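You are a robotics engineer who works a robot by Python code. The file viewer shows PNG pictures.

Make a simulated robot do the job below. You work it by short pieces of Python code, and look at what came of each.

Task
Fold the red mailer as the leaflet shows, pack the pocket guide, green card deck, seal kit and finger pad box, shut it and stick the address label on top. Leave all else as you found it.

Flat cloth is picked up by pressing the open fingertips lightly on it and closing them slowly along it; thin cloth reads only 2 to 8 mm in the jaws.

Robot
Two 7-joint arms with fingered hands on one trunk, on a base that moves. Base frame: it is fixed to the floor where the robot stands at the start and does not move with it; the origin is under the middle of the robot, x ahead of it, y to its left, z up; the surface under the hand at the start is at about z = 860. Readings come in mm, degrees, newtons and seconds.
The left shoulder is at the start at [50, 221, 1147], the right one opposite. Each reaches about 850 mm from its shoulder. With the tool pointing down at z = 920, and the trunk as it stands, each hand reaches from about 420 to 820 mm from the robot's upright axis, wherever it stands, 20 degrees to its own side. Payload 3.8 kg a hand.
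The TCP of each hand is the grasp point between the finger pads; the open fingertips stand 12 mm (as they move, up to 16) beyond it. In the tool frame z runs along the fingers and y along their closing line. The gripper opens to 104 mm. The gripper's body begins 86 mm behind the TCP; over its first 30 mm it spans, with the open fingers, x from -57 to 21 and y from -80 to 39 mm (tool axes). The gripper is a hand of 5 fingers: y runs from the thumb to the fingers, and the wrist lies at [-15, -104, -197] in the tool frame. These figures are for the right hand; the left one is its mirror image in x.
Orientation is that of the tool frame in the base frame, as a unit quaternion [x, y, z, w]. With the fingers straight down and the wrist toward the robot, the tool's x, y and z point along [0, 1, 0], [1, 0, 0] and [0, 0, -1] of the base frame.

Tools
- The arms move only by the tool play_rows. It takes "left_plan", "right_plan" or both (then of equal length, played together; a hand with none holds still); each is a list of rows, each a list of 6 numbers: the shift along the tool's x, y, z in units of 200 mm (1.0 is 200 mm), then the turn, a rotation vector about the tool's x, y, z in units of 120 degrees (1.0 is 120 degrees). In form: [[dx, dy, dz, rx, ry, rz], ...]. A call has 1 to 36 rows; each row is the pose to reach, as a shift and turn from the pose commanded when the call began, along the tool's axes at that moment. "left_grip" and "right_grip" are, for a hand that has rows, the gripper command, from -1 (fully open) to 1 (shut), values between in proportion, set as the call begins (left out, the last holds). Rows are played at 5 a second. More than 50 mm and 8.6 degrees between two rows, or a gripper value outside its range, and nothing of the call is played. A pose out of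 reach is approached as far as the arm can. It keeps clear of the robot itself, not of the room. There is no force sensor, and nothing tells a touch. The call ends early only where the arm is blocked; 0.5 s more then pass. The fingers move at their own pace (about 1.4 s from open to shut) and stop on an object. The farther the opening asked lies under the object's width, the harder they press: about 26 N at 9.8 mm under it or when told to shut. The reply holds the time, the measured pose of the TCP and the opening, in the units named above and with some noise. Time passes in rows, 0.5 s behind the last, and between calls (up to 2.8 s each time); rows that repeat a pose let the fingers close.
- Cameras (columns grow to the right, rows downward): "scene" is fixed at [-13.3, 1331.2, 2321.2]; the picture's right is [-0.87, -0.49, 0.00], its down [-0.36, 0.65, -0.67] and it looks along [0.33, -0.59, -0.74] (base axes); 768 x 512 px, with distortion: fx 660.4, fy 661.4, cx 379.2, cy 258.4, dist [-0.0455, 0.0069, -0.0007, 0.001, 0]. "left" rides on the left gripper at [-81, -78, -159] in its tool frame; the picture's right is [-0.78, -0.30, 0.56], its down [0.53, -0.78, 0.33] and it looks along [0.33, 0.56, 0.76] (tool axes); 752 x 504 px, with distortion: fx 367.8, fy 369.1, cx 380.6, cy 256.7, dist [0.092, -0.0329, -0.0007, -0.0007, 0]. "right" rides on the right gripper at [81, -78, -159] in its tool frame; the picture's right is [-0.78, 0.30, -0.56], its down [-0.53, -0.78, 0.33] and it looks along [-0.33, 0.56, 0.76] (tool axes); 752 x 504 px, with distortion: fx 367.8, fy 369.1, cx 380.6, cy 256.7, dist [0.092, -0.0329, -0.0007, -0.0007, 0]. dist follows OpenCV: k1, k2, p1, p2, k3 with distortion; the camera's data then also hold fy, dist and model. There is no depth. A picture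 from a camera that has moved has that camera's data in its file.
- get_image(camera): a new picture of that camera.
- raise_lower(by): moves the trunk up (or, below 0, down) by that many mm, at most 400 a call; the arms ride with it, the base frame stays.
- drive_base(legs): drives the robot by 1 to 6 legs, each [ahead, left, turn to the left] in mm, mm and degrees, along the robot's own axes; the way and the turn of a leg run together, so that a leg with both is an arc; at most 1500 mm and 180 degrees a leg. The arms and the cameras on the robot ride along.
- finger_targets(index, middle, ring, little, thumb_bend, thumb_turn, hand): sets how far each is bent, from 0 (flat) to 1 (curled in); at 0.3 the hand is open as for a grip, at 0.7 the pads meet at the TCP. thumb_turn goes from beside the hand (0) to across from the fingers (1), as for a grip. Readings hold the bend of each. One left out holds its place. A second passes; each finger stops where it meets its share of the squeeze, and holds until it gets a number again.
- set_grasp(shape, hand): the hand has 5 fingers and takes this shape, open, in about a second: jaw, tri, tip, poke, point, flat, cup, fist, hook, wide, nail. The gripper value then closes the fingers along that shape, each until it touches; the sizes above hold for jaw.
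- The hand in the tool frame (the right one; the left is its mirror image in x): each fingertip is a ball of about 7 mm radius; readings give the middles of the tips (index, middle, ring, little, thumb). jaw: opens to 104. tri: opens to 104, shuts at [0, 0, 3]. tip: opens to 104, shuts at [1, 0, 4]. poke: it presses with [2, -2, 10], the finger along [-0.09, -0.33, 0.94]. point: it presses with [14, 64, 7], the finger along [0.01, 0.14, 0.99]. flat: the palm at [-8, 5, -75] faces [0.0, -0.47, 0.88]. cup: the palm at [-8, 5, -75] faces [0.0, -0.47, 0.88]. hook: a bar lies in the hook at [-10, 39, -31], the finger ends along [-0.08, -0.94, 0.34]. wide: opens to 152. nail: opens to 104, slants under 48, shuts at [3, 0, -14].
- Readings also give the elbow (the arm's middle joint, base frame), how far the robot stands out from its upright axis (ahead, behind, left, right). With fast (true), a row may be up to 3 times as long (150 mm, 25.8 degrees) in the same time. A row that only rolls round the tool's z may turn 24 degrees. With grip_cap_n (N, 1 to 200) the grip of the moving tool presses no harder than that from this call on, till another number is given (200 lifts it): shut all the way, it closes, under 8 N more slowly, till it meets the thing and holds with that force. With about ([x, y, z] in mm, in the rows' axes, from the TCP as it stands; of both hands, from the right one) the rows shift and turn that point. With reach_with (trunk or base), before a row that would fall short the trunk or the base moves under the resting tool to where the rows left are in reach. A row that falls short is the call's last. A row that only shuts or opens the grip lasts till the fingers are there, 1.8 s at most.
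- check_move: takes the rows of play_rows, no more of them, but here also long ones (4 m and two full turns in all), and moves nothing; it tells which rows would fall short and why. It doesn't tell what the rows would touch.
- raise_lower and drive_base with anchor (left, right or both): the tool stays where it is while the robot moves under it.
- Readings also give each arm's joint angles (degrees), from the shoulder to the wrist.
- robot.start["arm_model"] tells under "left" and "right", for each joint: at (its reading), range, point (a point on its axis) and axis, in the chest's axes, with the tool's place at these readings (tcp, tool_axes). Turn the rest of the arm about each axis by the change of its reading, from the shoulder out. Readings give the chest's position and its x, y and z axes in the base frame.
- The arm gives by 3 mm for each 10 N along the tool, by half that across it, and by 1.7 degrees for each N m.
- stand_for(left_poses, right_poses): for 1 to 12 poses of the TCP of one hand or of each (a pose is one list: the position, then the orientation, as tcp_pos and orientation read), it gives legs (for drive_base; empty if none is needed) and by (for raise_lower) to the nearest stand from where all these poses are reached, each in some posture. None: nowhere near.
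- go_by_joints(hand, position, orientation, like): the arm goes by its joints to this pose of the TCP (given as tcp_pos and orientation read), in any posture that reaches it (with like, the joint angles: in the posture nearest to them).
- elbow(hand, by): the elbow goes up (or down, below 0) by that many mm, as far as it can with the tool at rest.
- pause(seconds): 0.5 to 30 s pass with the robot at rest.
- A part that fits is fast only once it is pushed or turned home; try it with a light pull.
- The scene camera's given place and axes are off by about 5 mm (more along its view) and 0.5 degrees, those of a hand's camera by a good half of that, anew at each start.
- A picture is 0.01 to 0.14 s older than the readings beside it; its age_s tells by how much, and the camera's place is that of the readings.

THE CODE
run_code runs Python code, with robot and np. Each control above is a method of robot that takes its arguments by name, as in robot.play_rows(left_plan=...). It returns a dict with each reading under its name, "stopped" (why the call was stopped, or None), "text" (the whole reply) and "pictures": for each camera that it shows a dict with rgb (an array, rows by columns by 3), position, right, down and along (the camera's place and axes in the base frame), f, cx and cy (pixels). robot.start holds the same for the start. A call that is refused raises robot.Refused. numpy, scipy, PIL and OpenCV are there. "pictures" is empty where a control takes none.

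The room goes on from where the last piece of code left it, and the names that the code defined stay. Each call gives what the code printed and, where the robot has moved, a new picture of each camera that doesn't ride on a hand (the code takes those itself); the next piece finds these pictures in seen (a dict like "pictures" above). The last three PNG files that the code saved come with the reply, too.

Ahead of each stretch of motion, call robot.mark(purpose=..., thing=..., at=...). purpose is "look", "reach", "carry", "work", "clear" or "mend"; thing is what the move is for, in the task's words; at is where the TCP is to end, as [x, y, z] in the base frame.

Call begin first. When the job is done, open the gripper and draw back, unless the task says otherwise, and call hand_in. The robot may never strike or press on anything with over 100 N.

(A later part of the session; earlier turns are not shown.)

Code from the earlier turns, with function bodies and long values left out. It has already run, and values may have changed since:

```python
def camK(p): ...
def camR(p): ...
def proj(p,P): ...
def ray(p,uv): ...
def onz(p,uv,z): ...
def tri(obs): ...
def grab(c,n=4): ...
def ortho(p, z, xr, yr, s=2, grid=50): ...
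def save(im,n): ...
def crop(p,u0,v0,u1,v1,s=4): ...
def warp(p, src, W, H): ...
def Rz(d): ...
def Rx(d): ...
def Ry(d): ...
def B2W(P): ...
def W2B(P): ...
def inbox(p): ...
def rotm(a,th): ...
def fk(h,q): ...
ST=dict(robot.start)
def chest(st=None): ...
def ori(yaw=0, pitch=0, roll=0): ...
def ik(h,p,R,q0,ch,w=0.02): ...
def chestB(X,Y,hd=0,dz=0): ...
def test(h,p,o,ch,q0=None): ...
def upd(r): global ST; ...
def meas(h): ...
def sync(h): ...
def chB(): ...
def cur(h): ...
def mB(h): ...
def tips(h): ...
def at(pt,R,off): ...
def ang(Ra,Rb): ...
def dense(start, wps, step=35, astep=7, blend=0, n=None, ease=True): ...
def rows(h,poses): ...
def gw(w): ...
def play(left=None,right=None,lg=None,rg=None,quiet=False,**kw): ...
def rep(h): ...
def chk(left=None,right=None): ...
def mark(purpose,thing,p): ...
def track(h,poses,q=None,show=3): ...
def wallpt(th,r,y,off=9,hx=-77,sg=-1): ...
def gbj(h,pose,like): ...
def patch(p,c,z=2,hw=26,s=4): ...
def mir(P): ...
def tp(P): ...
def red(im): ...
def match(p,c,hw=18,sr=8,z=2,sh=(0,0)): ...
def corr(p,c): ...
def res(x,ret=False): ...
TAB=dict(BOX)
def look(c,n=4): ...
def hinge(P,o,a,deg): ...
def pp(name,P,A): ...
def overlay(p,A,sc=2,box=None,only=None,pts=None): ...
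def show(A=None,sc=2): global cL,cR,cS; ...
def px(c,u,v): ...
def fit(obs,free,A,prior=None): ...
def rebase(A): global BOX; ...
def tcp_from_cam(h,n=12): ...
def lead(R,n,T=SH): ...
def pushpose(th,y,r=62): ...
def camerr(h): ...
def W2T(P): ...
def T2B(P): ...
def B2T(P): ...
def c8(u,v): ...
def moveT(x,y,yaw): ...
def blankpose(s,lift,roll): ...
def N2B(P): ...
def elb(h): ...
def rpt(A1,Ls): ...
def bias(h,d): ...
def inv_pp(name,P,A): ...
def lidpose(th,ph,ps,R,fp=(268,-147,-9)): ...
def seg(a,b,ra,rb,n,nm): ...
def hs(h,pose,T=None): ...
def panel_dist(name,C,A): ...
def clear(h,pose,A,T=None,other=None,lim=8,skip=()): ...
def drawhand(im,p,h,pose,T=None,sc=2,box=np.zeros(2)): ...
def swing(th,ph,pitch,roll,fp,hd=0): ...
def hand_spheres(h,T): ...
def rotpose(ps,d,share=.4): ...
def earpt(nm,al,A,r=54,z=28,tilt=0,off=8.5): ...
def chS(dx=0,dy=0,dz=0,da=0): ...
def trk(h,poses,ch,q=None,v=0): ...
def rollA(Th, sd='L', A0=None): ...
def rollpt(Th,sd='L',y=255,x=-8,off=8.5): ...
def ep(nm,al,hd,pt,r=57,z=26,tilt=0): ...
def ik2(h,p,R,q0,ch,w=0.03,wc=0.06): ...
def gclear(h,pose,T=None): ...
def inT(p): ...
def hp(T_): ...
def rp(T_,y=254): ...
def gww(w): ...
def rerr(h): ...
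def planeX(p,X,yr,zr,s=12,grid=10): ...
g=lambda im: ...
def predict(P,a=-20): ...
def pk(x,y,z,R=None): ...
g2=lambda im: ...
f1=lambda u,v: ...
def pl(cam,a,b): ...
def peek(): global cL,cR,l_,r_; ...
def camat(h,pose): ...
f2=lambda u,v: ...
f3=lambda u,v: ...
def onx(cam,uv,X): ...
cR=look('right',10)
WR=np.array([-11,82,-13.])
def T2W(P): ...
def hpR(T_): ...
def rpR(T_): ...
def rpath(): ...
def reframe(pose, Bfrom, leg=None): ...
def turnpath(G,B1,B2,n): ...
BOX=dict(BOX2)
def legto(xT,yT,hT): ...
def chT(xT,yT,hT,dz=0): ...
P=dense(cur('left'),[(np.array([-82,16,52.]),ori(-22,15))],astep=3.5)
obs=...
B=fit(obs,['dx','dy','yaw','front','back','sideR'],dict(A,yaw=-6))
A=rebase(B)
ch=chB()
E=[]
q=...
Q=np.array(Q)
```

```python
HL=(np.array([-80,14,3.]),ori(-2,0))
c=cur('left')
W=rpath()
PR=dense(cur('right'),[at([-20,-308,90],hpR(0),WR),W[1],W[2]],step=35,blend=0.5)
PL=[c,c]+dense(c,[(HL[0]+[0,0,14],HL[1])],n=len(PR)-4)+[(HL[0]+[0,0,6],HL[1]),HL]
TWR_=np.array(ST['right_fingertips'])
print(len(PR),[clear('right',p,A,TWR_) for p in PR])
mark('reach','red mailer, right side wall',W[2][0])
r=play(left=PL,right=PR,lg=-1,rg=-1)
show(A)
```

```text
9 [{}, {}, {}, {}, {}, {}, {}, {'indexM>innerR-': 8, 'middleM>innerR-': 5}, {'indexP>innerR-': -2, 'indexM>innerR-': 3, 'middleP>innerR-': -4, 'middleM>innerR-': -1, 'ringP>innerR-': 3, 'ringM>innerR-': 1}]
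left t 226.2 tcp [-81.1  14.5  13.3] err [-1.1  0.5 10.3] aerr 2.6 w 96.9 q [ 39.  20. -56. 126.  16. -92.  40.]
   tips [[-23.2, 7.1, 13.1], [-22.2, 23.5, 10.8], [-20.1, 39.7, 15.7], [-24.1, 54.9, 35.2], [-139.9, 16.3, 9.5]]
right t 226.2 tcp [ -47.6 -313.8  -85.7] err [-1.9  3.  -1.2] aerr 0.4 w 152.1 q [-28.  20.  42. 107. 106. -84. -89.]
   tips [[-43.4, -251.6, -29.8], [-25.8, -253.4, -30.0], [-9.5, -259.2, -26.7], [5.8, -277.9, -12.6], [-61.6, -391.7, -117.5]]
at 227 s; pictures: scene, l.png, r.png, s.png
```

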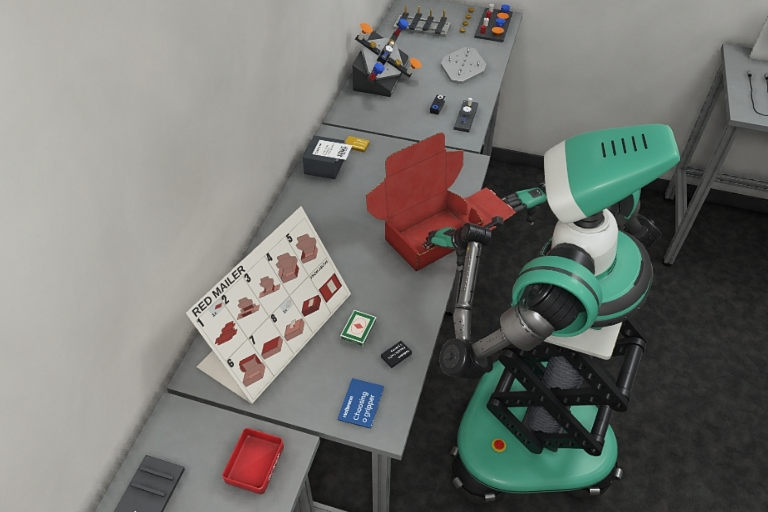

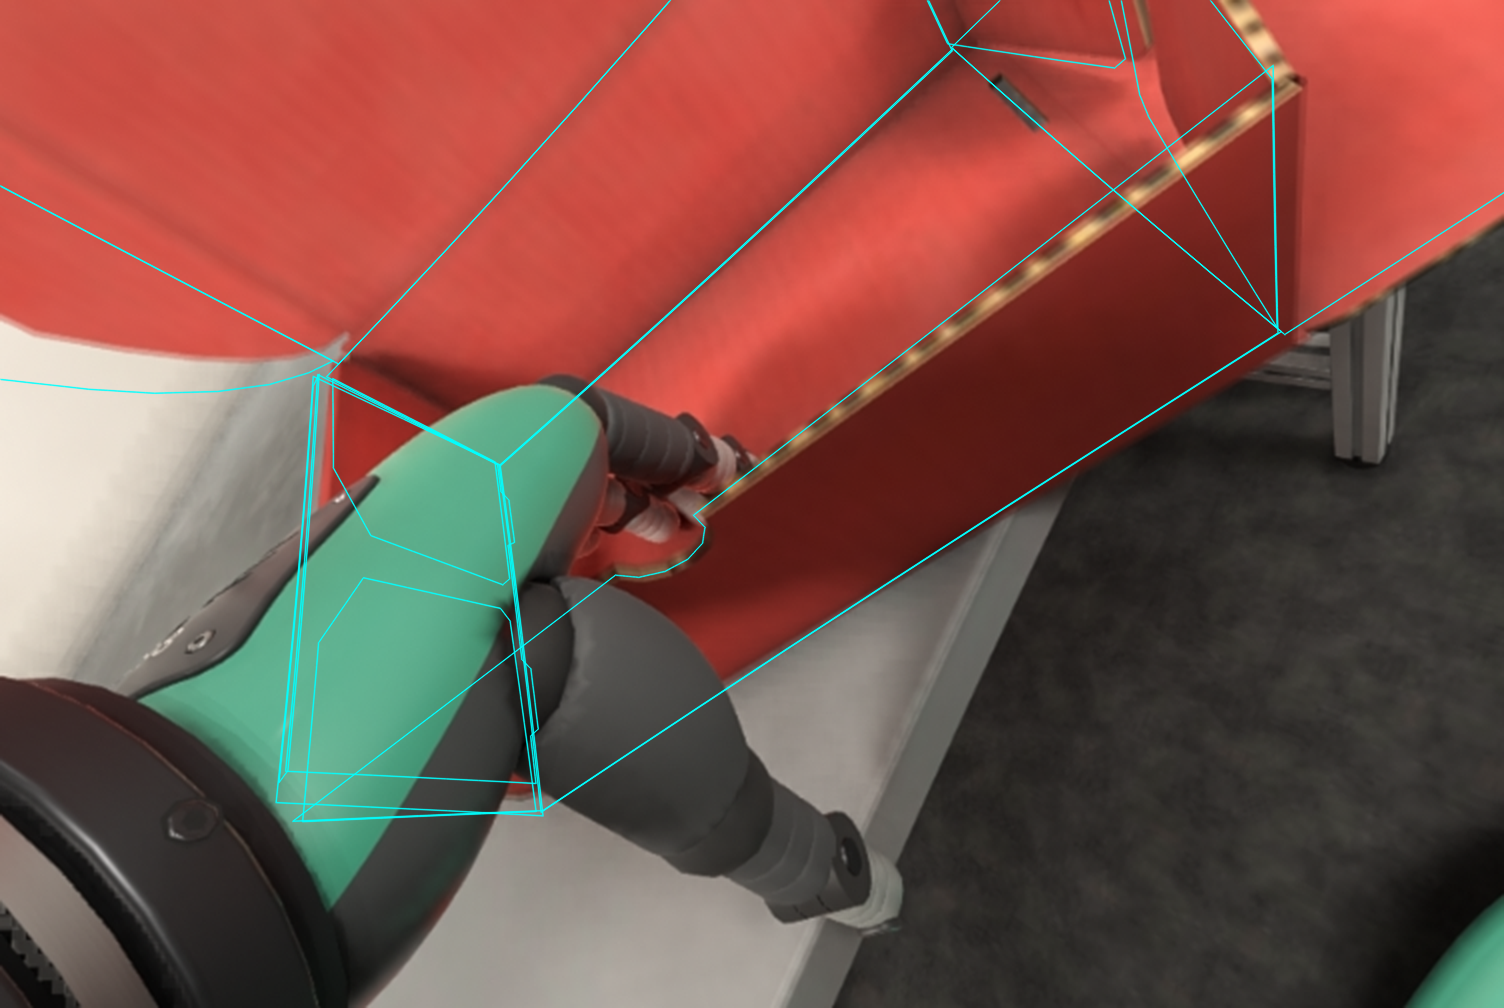

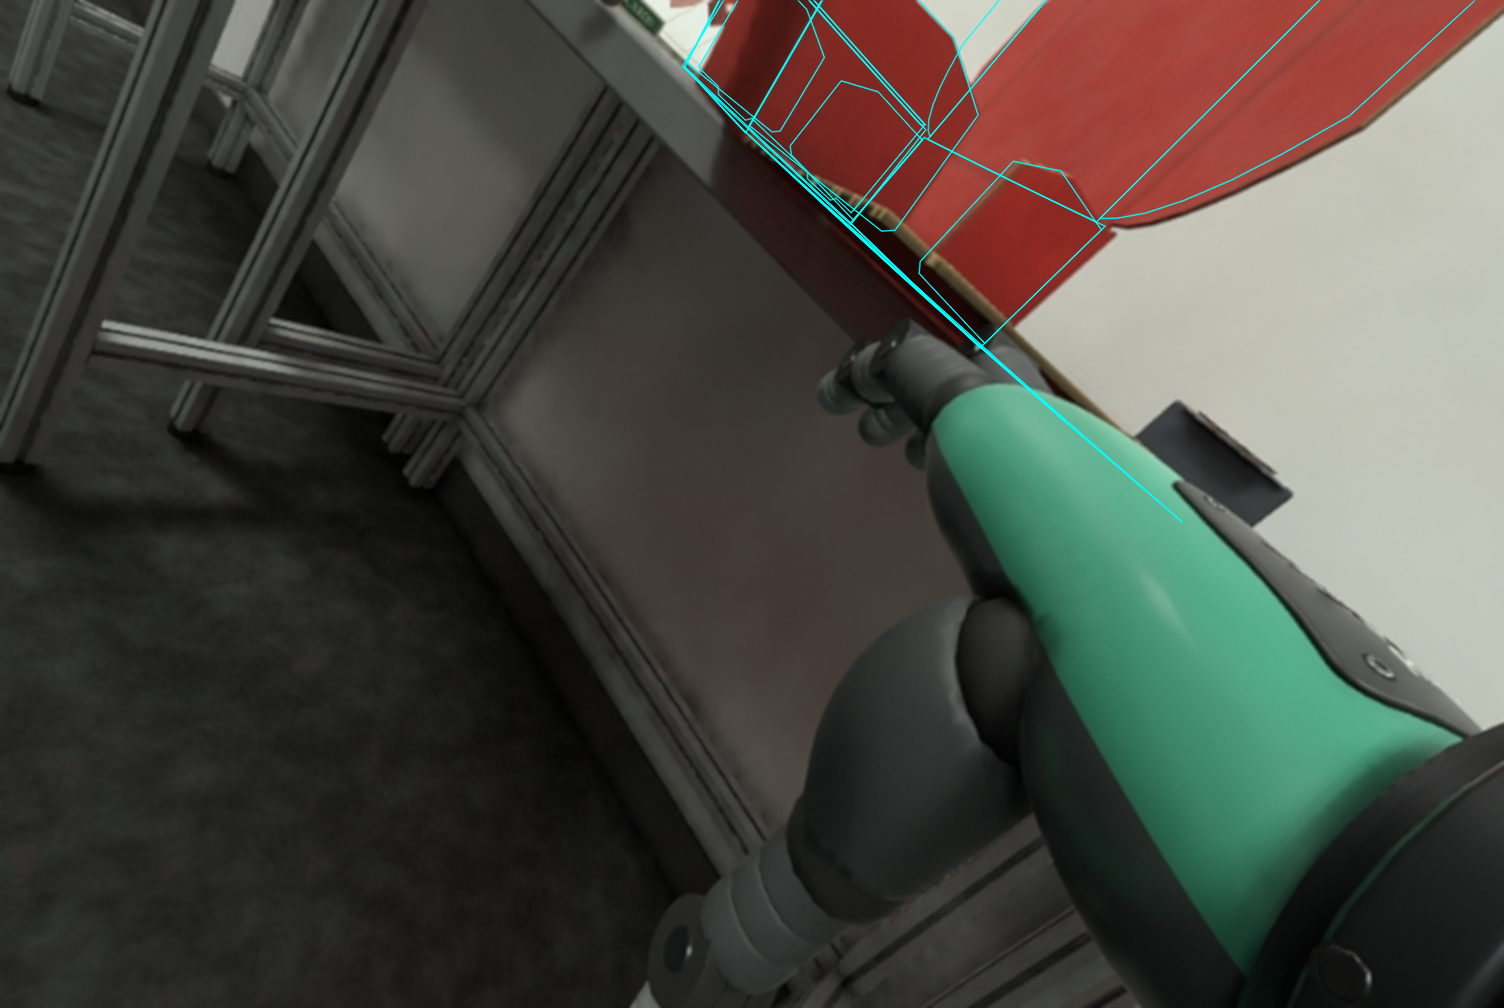

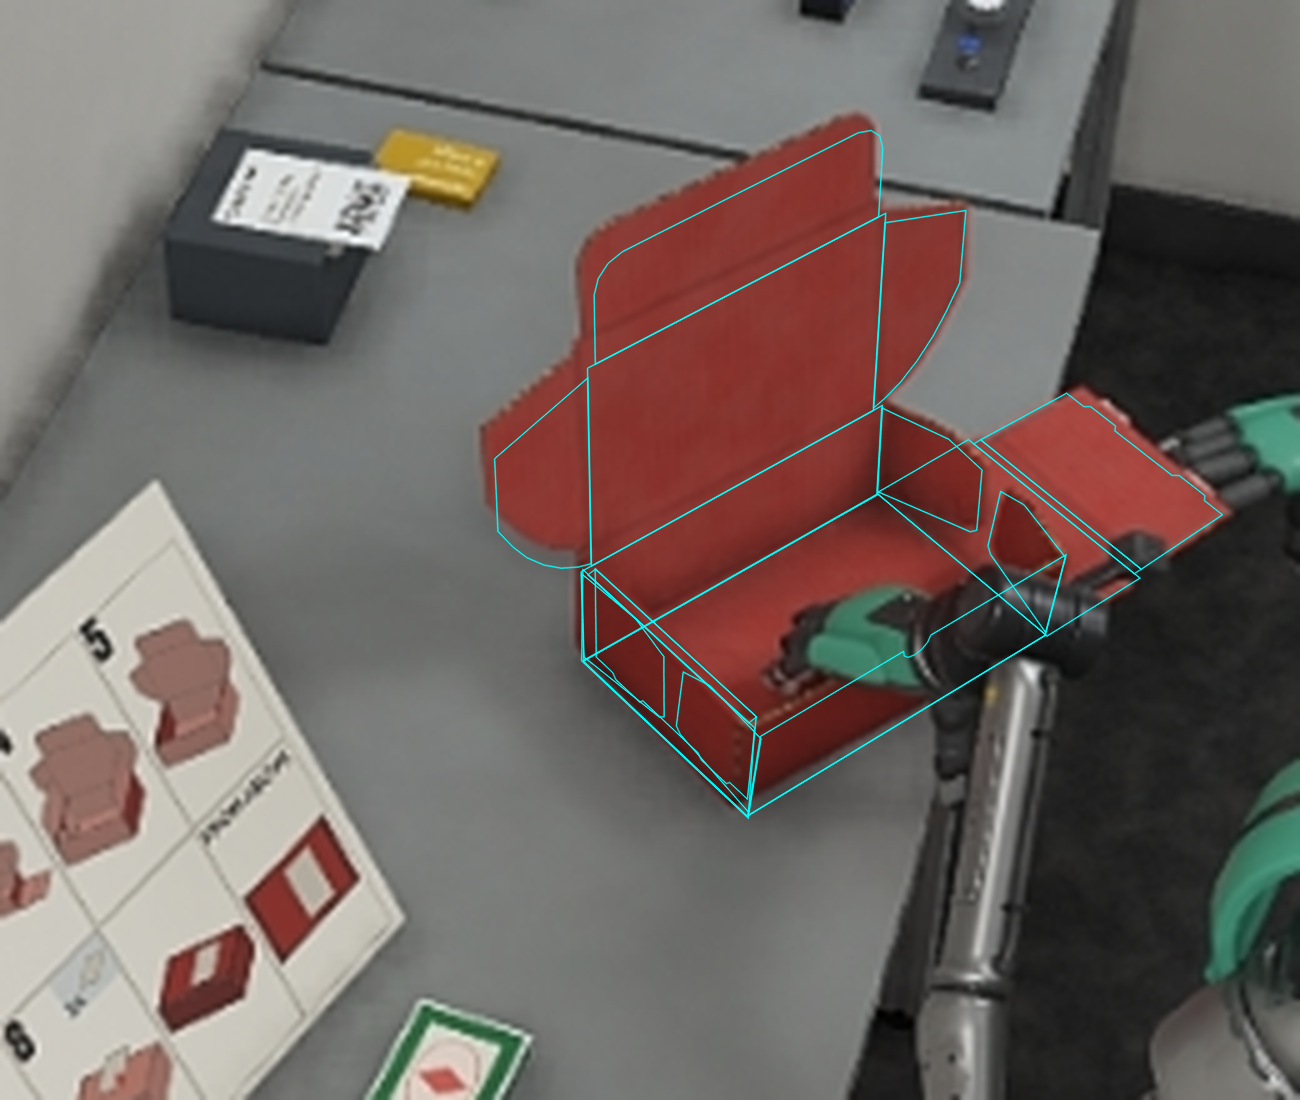

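```python
obs=[('l','front',(-152,-118),(1298,78)),('l','base',(-77.5,-118.5),(1300,338)),('l','base',(77.5,-118.5),(968,48)),('l','lid',(151.5,110.5),(348,338)),('l','front',(-152,-10.5),(703,515)),
('s','sideL',(78.5,118.5),(577,647)),('s','sideL',(-78.5,118.5),(742,806)),('r','back',(151.5,-118),(1115,234)),('s','dustL',(273,176.5),(480,428)),('s','dustR',(273,-176.5),(968,203))]
B=fit(obs,['dx','dy','yaw','front','back'],dict(A,yaw=-2))
A=rebase(B);rep('left')
PR=dense(cur('right'),[rpR(t) for t in range(5,141,15)],step=22,astep=6)
print(len(PR));Q,E=trk('right',PR,chB());print(E.max(),Q[-1].round())
mark('work','red mailer, right side wall',PR[-1][0])
r=play(right=PR);rep('left')
show(rollA(140,'R'))
```

```text
{'dx': -0.1, 'dy': -3.0, 'yaw': -1.7, 'front': 84.9, 'back': 82.3} res [ 0.5 -1.6 -1.8  0.5  1.4 -4.1  0.6  0.4 -3.1  1.2  1.5  1.3  0.6  1.5 -0.8 -0.2 -0.1  1.3 -1.7 -0.9]
BOX {'o': array([522.1 ,  56.48, 860.  ]), 'a': np.float64(-24.340252353352522)}
left t 226.2 tcp [-81.5  15.2  13.3] err [-1.2  0.5 10.3] aerr 2.6 w 96.9 q [ 39.  20. -56. 126.  16. -92.  40.]
   tips [[-23.4, 9.4, 13.1], [-22.8, 25.8, 10.8], [-21.2, 42.1, 15.7], [-25.6, 57.2, 35.2], [-140.3, 15.2, 9.5]]
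14
0.00217526399838307 [-13.  52.  27. 133.  97. -71. -38.]
right t 230.2 tcp [ -24.4 -160.6   84.3] err [0.5 0.  0.8] aerr 0.3 w 152.1 q [-14.  52.  28. 134.  97. -70. -38.]
   tips [[-27.2, -86.2, 122.6], [-11.4, -85.2, 121.3], [5.7, -87.5, 125.3], [23.7, -99.5, 142.9], [-26.9, -245.3, 74.5]]
left t 230.2 tcp [-76.4  16.2  12.1] err [4.  1.5 9.1] aerr 2.5 w 95.0 q [ 40.  20. -56. 126.  16. -92.  39.]
   tips [[-17.7, 9.7, 11.6], [-17.6, 26.5, 11.0], [-16.0, 43.0, 14.6], [-20.3, 58.0, 34.1], [-135.2, 16.4, 8.3]]
at 231 s; pictures: scene, l.png, r.png, s.png
```

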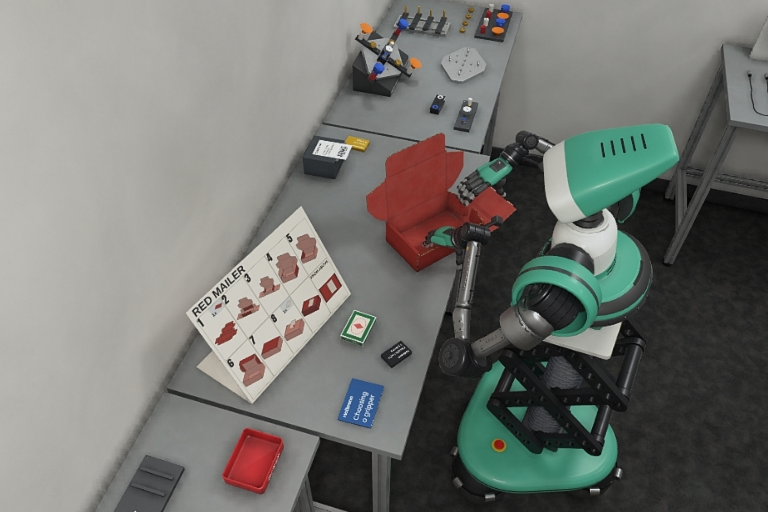

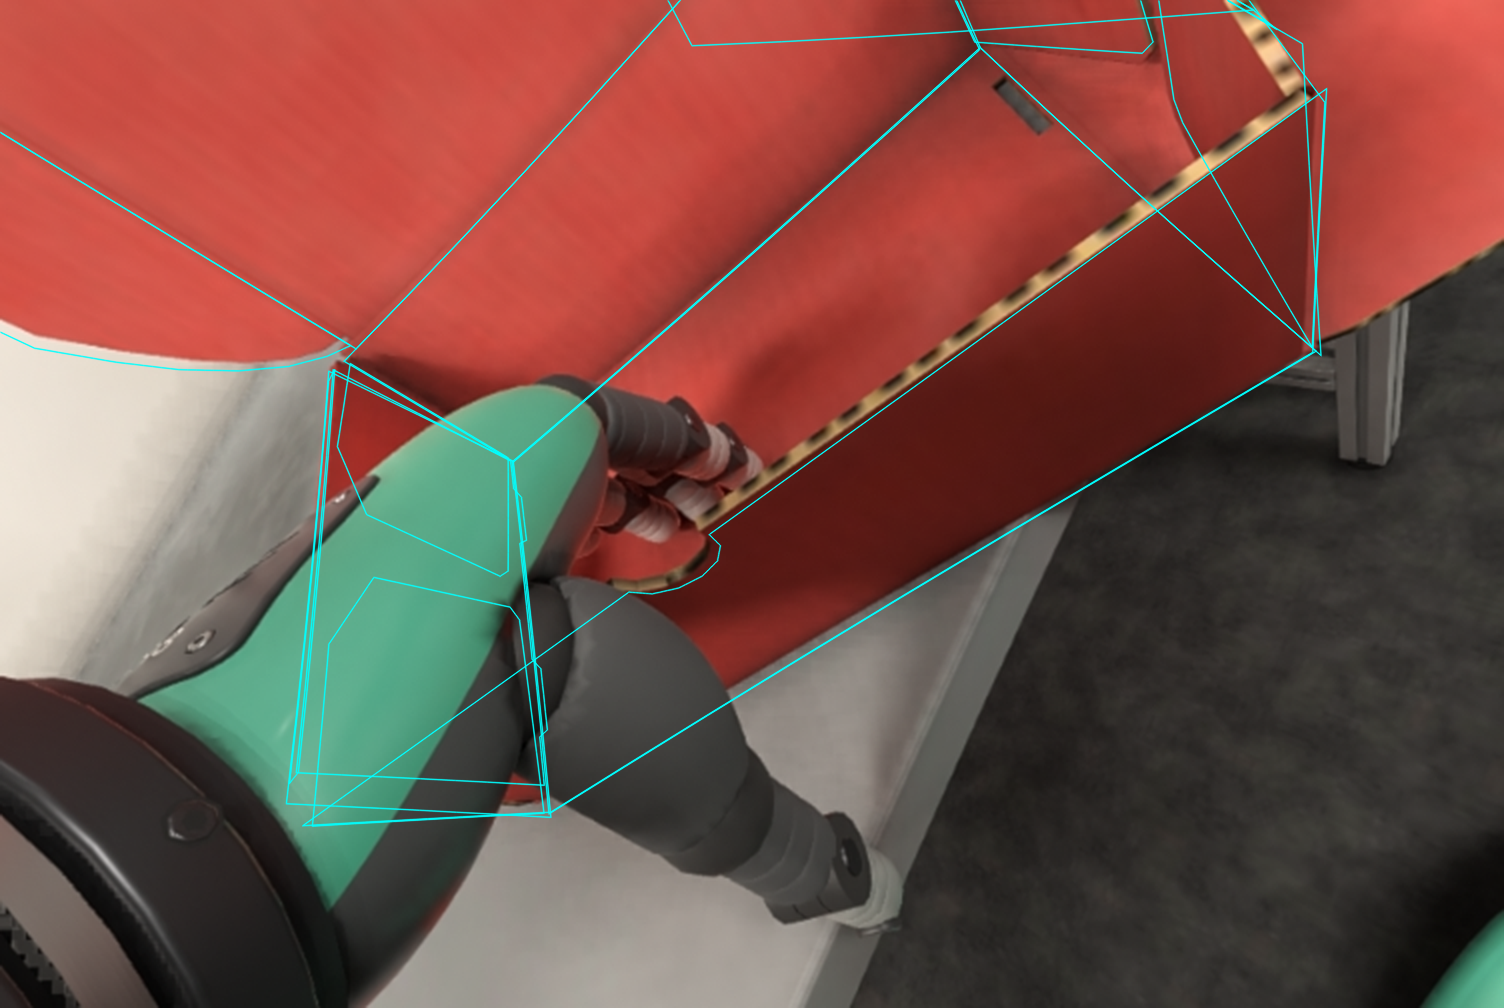

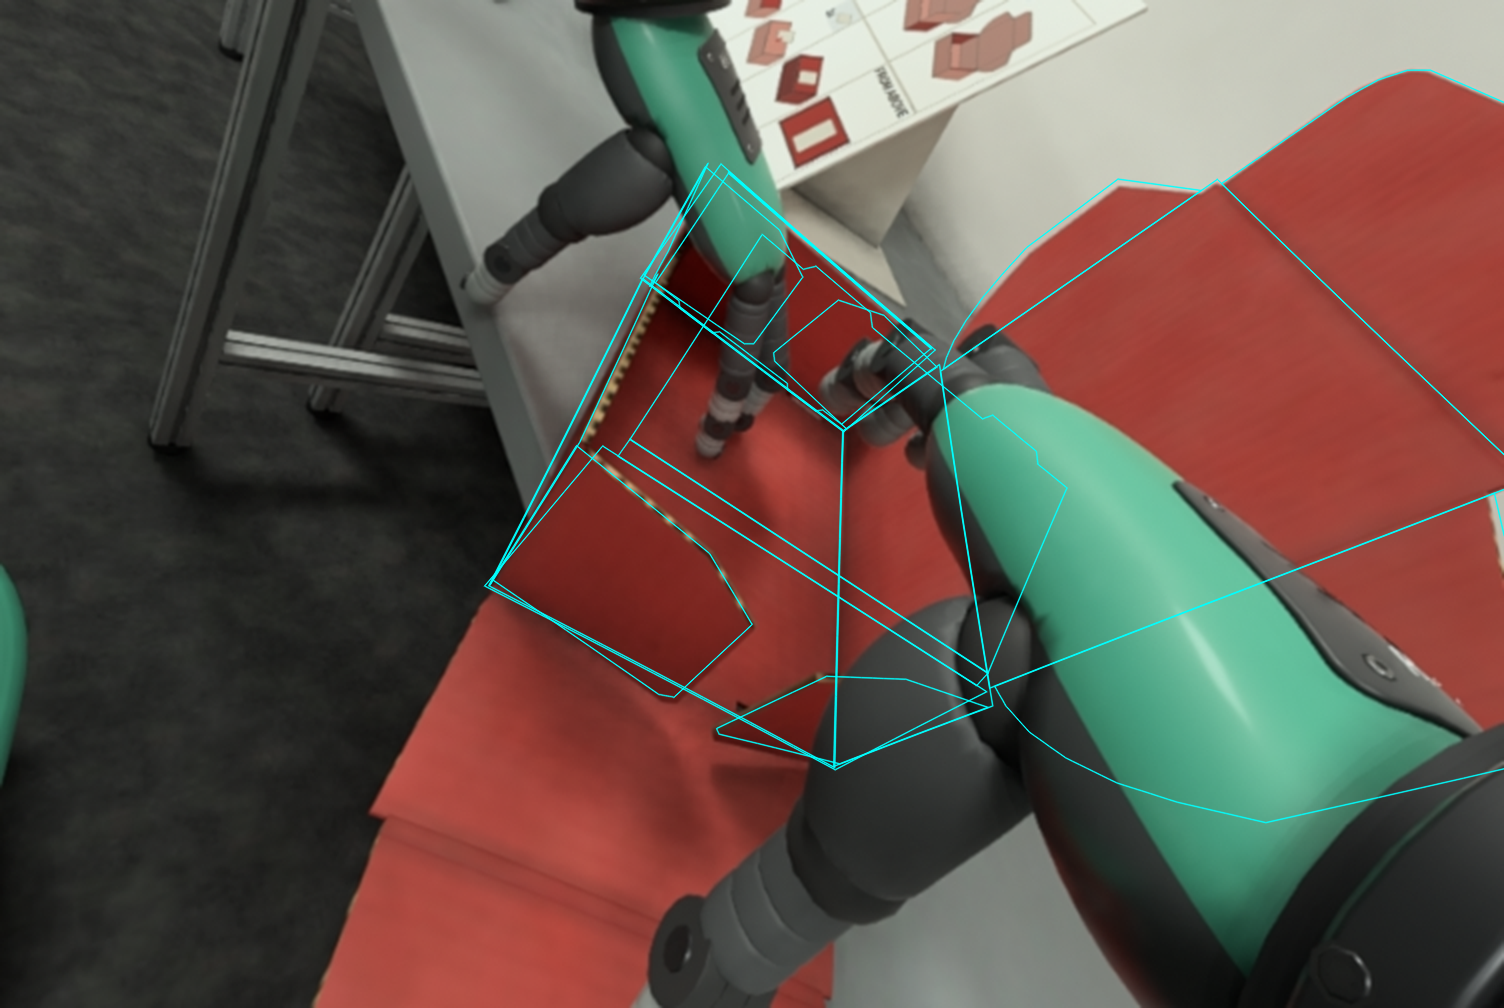

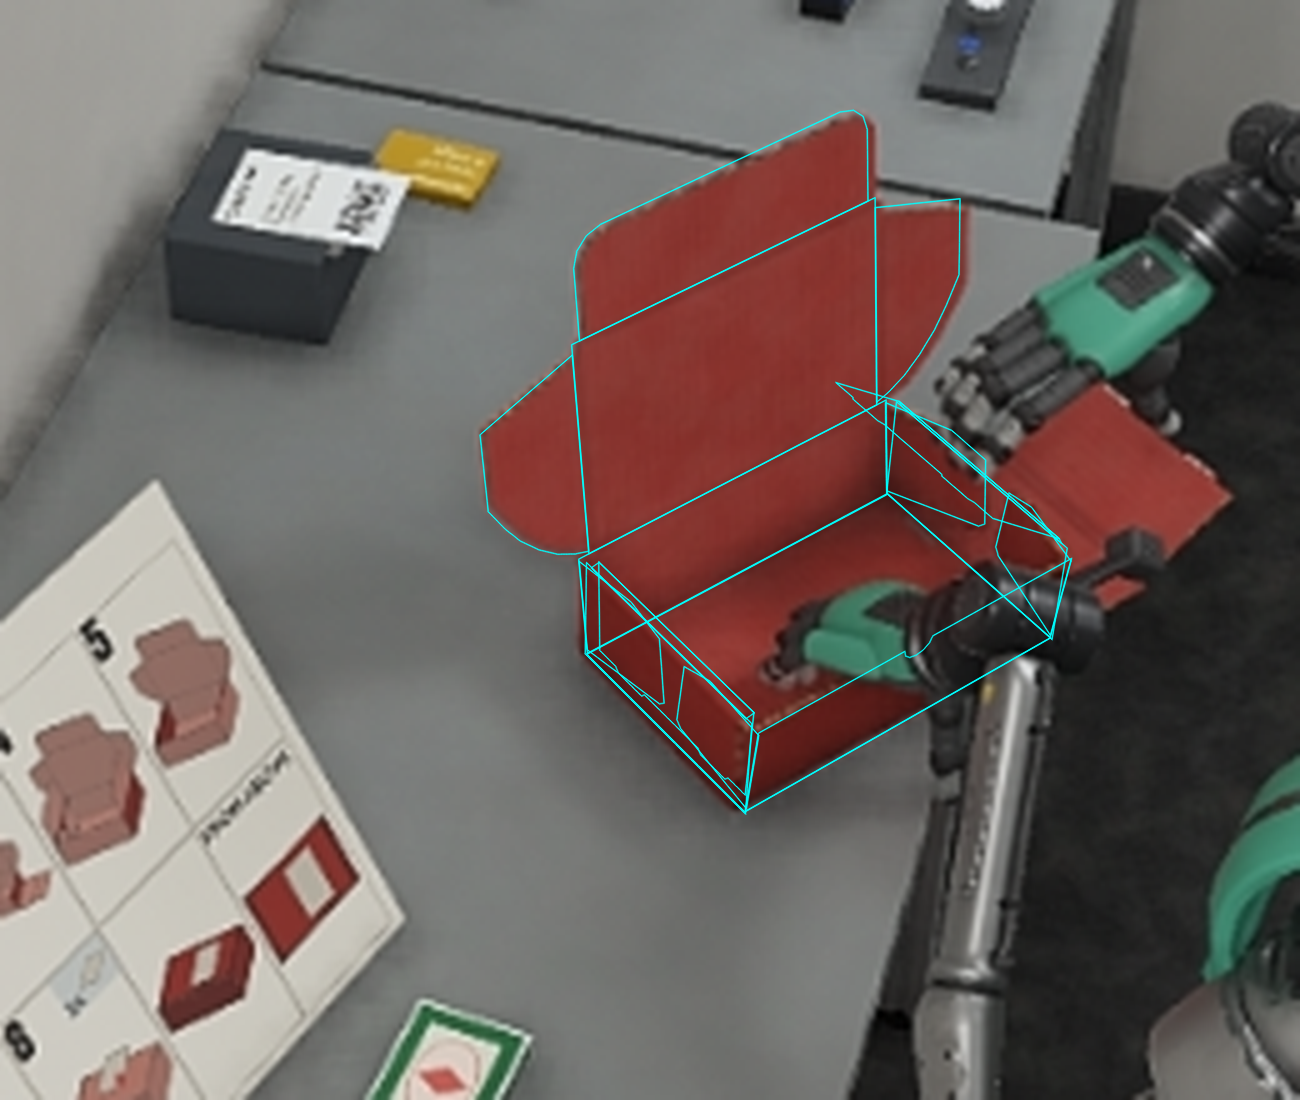

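```python
def rpR(T_): return at(rollpt(T_,'R',y=np.interp(T_,[0,30,45,60,95,120,140,182],[250,236,227,222,222,232,240,245]),x=np.interp(T_,[0,45],[-22,-12]))[0],hpR(T_),WR)
A.update(sideR=6)
W=[at([-22,-235,105],ori(84,26),WR),at([-32,-303,60],hpR(0),WR),at([-32,-303,-5],hpR(0),WR),at([-24,-255,-12],hpR(0),WR)]
P1=dense(cur('right'),W,step=40,blend=0.5)
print([clear('right',p,A,TWR_) for p in P1])
P2=dense(W[-1],[rpR(t) for t in (15,30,45,60,75)],step=20,astep=6)
Q,E=trk('right',P1+P2,chB());print(E.max(),Q[-1].round())
mark('mend','red mailer, right side wall',W[-1][0])
r=play(right=P1)
mark('work','red mailer, right side wall',P2[-1][0])
r=play(right=P2);rep('left')
show(rollA(75,'R'))
```

```text
[{}, {}, {}, {}, {}, {}, {}, {}, {'indexM>innerR-': 5, 'middleM>innerR-': 3}, {'indexP>innerR-': -5, 'indexM>innerR-': -2, 'middleP>innerR-': 7, 'middleP>innerR+': -6, 'middleM>innerR-': -5, 'ringP>innerR+': 2, 'ringM>innerR-': -3, 'littleT>innerR-': 8}]
0.002962177698203381 [-22.  28.  42. 128. 102. -84. -61.]
right t 233.2 tcp [ -46.6 -314.3  -64.8] err [-0.9  0.5  1.7] aerr 0.2 w 152.1 q [-28.  16.  46. 112. 104. -87. -86.]
   tips [[-41.0, -252.4, -8.8], [-25.1, -253.3, -9.6], [-8.7, -259.0, -6.2], [6.7, -277.6, 7.9], [-60.2, -392.5, -96.0]]
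right t 235.3 tcp [ -27.7 -242.3   40.2] err [0.4 1.9 1.2] aerr 0.4 w 150.9 q [-22.  29.  42. 127. 102. -83. -61.]
   tips [[-28.0, -173.1, 91.2], [-12.0, -175.0, 89.2], [5.3, -178.9, 93.2], [22.5, -194.5, 108.6], [-34.1, -323.9, 16.0]]
left t 235.3 tcp [-78.2  16.3  11.9] err [2.2 1.7 8.9] aerr 2.4 w 94.7 q [ 40.  20. -56. 126.  16. -92.  40.]
   tips [[-19.5, 10.0, 11.2], [-20.9, 26.7, 10.7], [-17.9, 43.3, 14.2], [-22.2, 58.2, 33.8], [-137.0, 16.4, 8.3]]
at 236 s; pictures: scene, l.png, r.png, s.png
```

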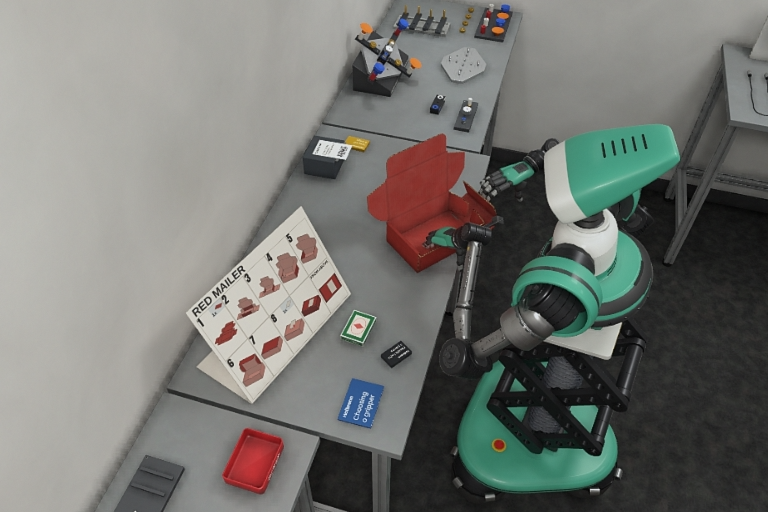

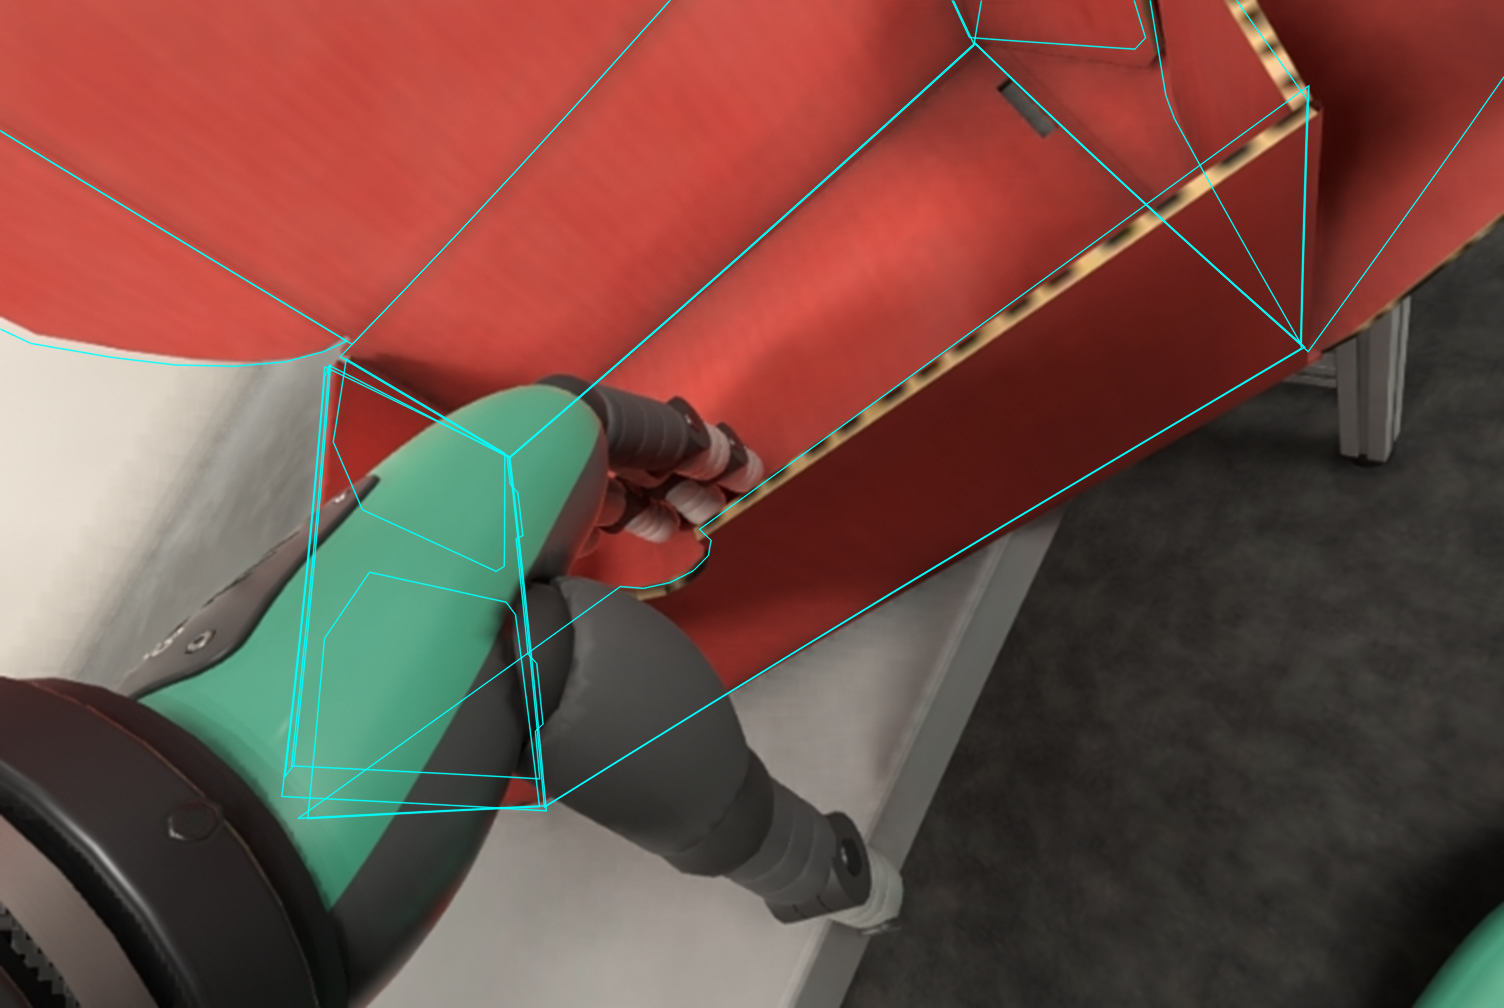

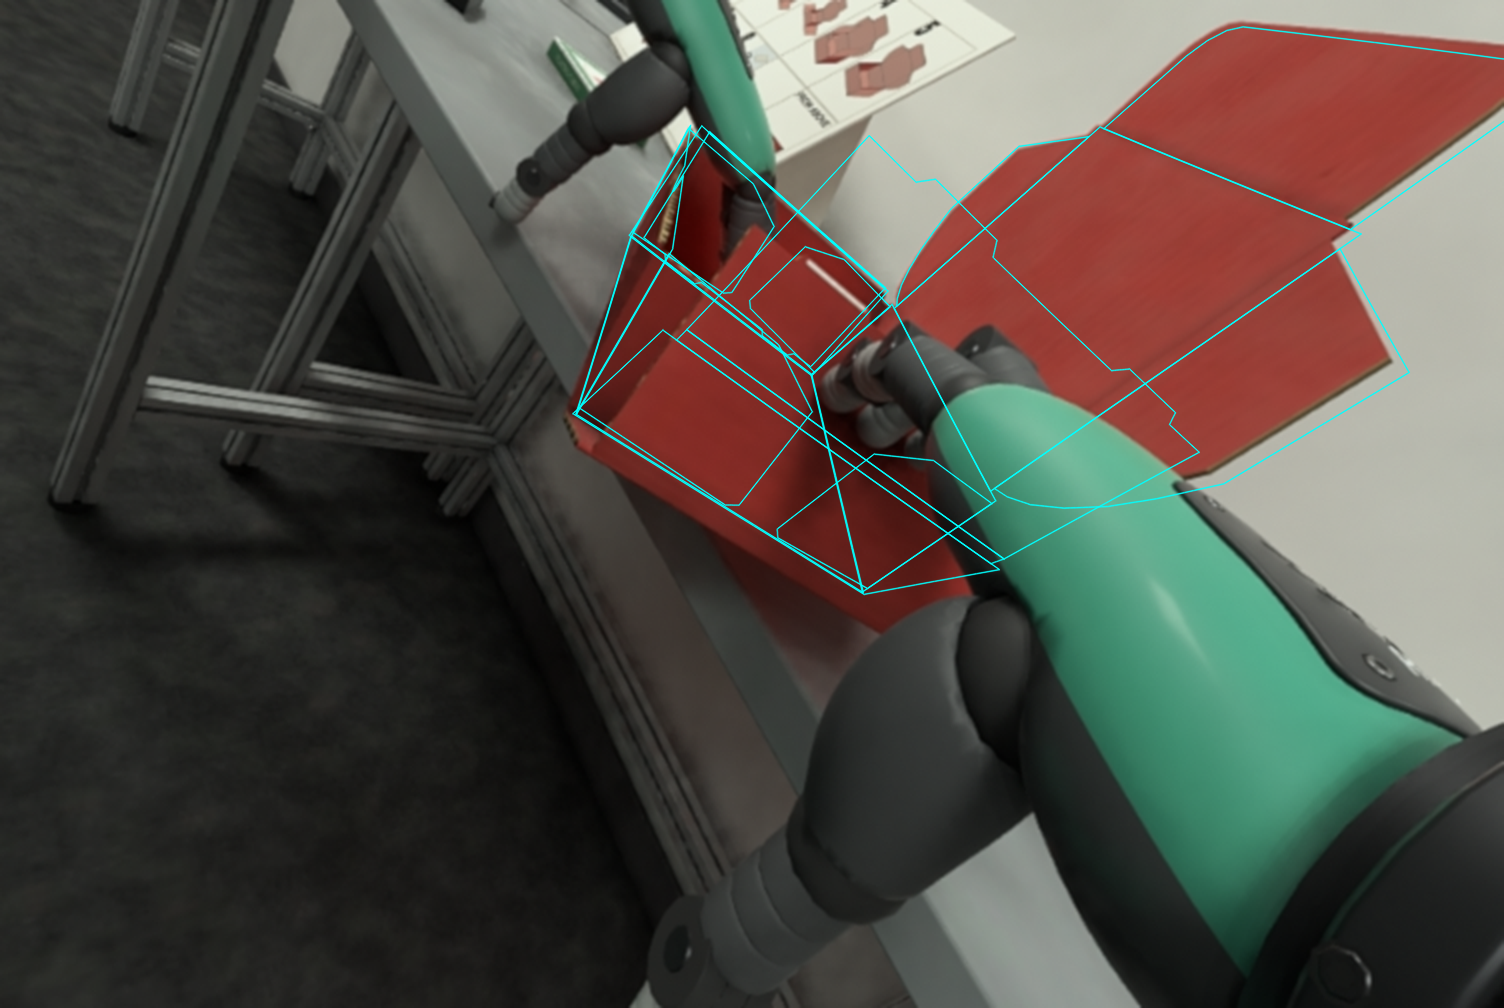

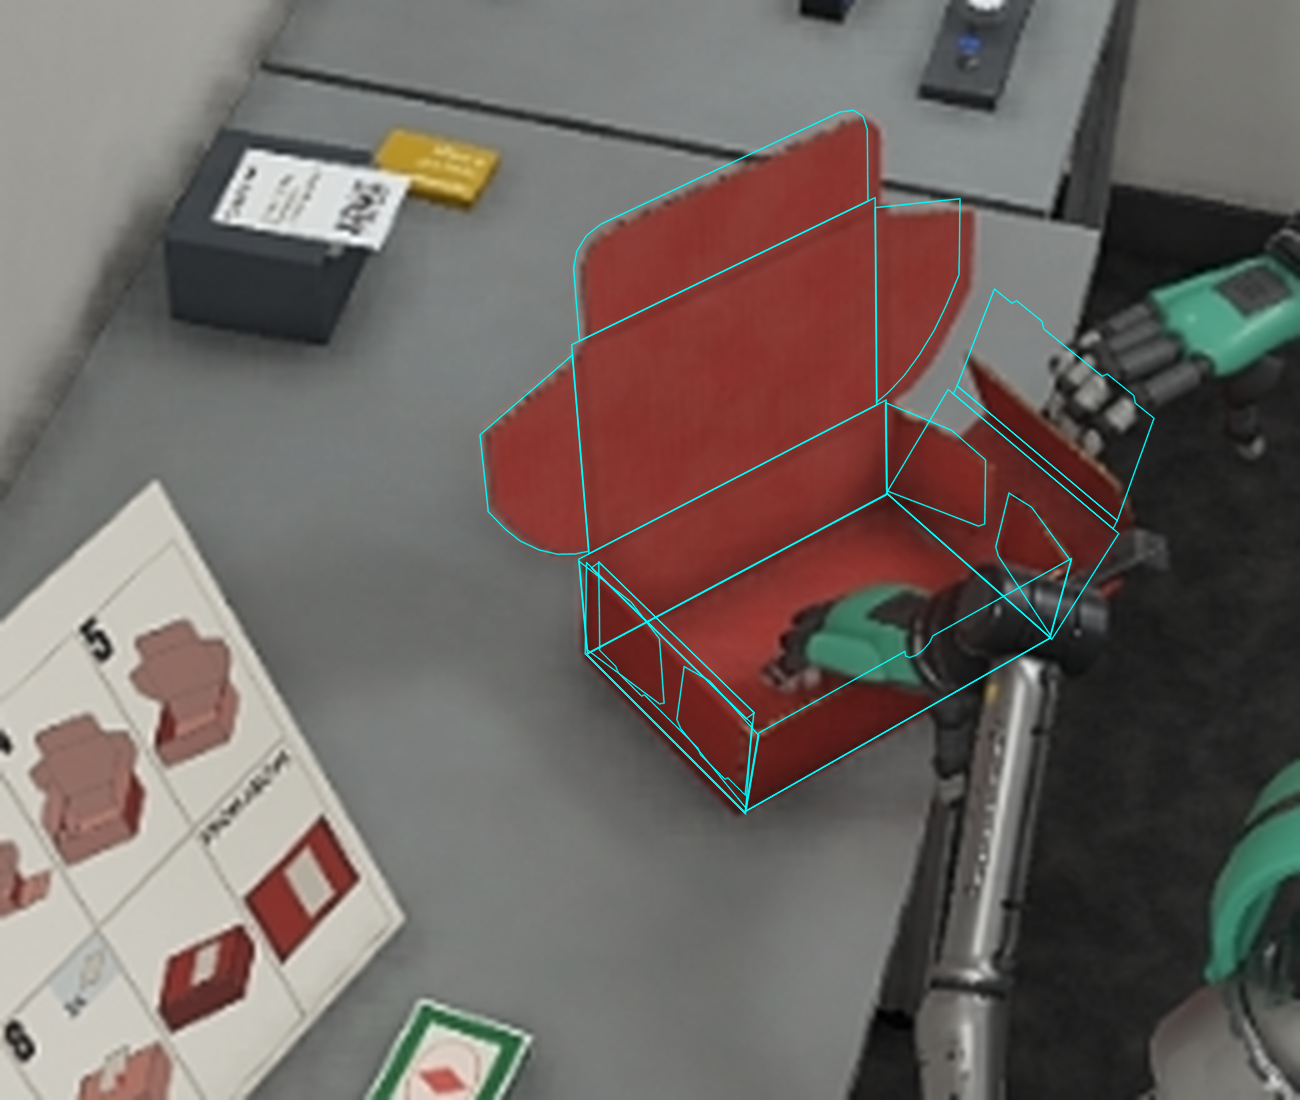

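```python
obs=[('r','innerR',(-71,-276.5),(755,226)),('r','sideR',(-78.5,-197),(580,447)),('r','innerR',(-52,-279),(808,260)),('s','innerR',(71,-276.5),(967,355)),('l','front',(-152,-118),(1320,103)),('l','base',(-77.5,-118.5),(1313,362)),('l','base',(77.5,-118.5),(985,50)),('s','sideL',(-78.5,118.5),(745,812)),('s','dustR',(273,-176.5),(974,210))]
B=fit(obs,['dx','dy','yaw','sideR','stripR','innerR','back'],dict(A,sideR=30,stripR=40,innerR=40))
print(pp('innerR',[(0,-203),(0,-280)],B).round(),tips('right')[:3].round())
save(overlay(cR,B,2),'r')
```

```text
{'dx': -2.8, 'dy': 0.3, 'yaw': -0.4, 'sideR': 23.7, 'stripR': 79.9, 'innerR': 9.2, 'back': 85.1} res [-0.7 -0.2 -0.7 -0.8  0.6  0.6 -0.6 -0.6  0.4  0.3 -0.2 -0.6 -2.3 -1.8  0.2  0.9  0.2 -0.3]
[[  -4. -188.   38.]
 [  -4. -159.  109.]] [[ -28. -173.   91.]
 [ -12. -175.   89.]
 [   5. -179.   93.]]
at 236 s; pictures: r.png
```

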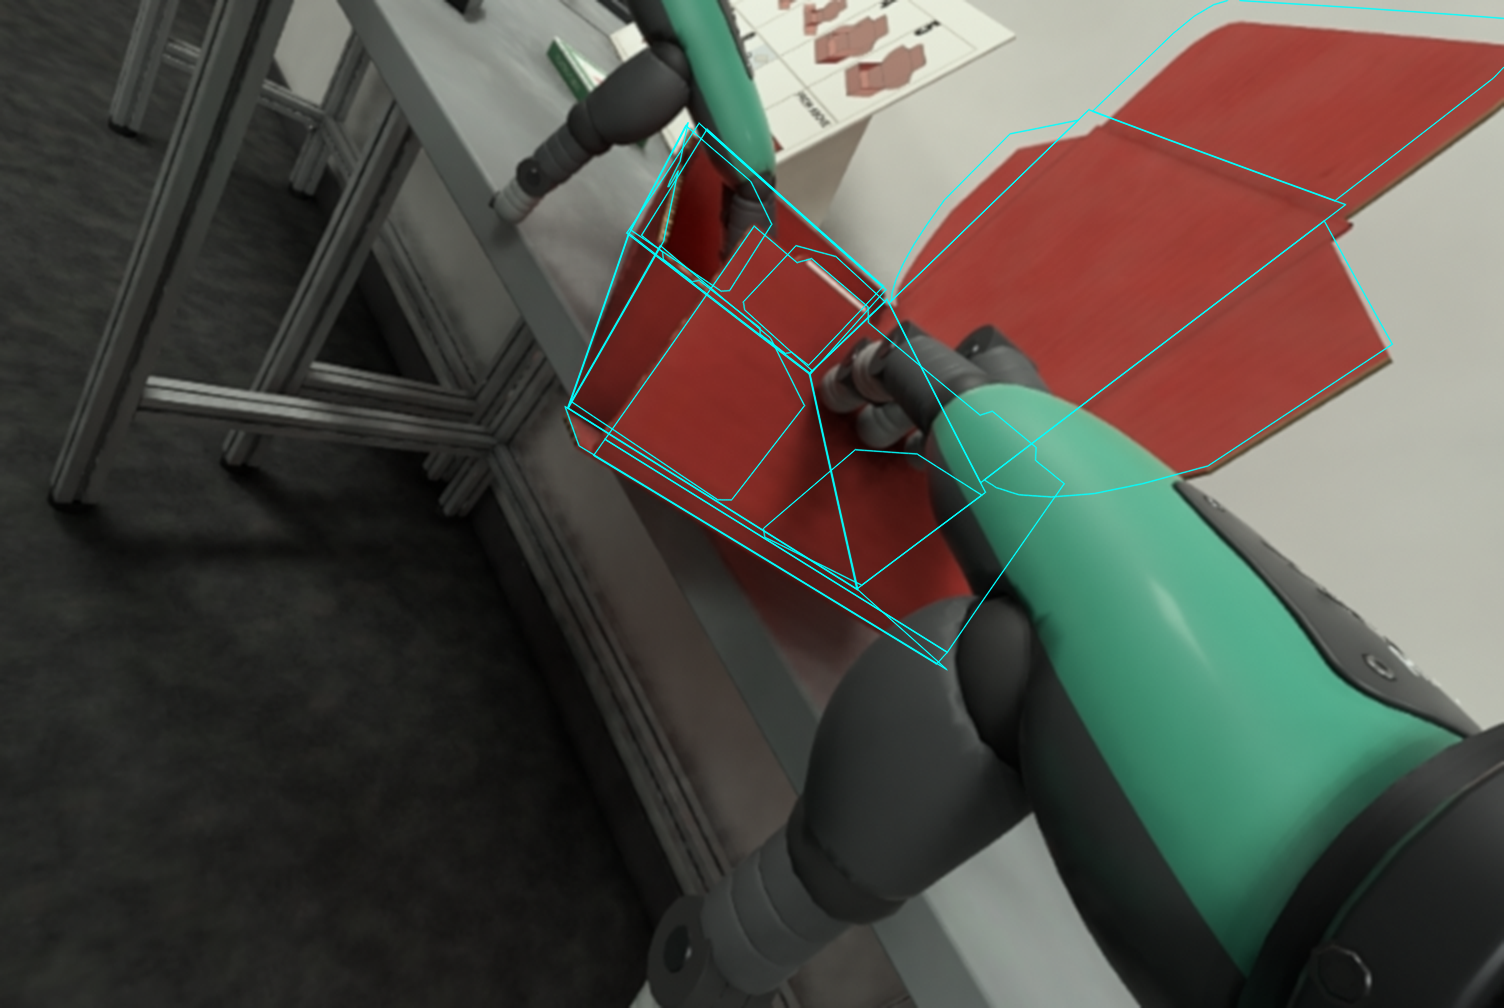

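```python
A=rebase(dict(B,back=84,sideR=5,stripR=10,innerR=10))
R_=hpR(60)
W=[at([-12,-215,88],R_,WR),at([-14,-255,88],R_,WR),at([-16,-262,120],R_,WR)]
P=dense(cur('right'),W,step=25,blend=0.5)
mark('mend','red mailer, right side wall',W[-1][0])
r=play(right=P)
show(A)
```

```text
BOX {'o': array([519.68,  57.91, 860.  ]), 'a': np.float64(-24.772323033799463)}
right t 237.4 tcp [ -34.9 -327.    72.5] err [-2.1  0.1  2.5] aerr 0.2 w 152.2 q [-26.  28.  58. 123. 113. -94. -64.]
   tips [[-35.3, -261.5, 123.7], [-18.5, -262.0, 123.3], [-1.6, -264.7, 126.7], [15.5, -280.8, 141.9], [-41.9, -408.1, 47.0]]
at 238 s; pictures: scene, l.png, r.png, s.png
```

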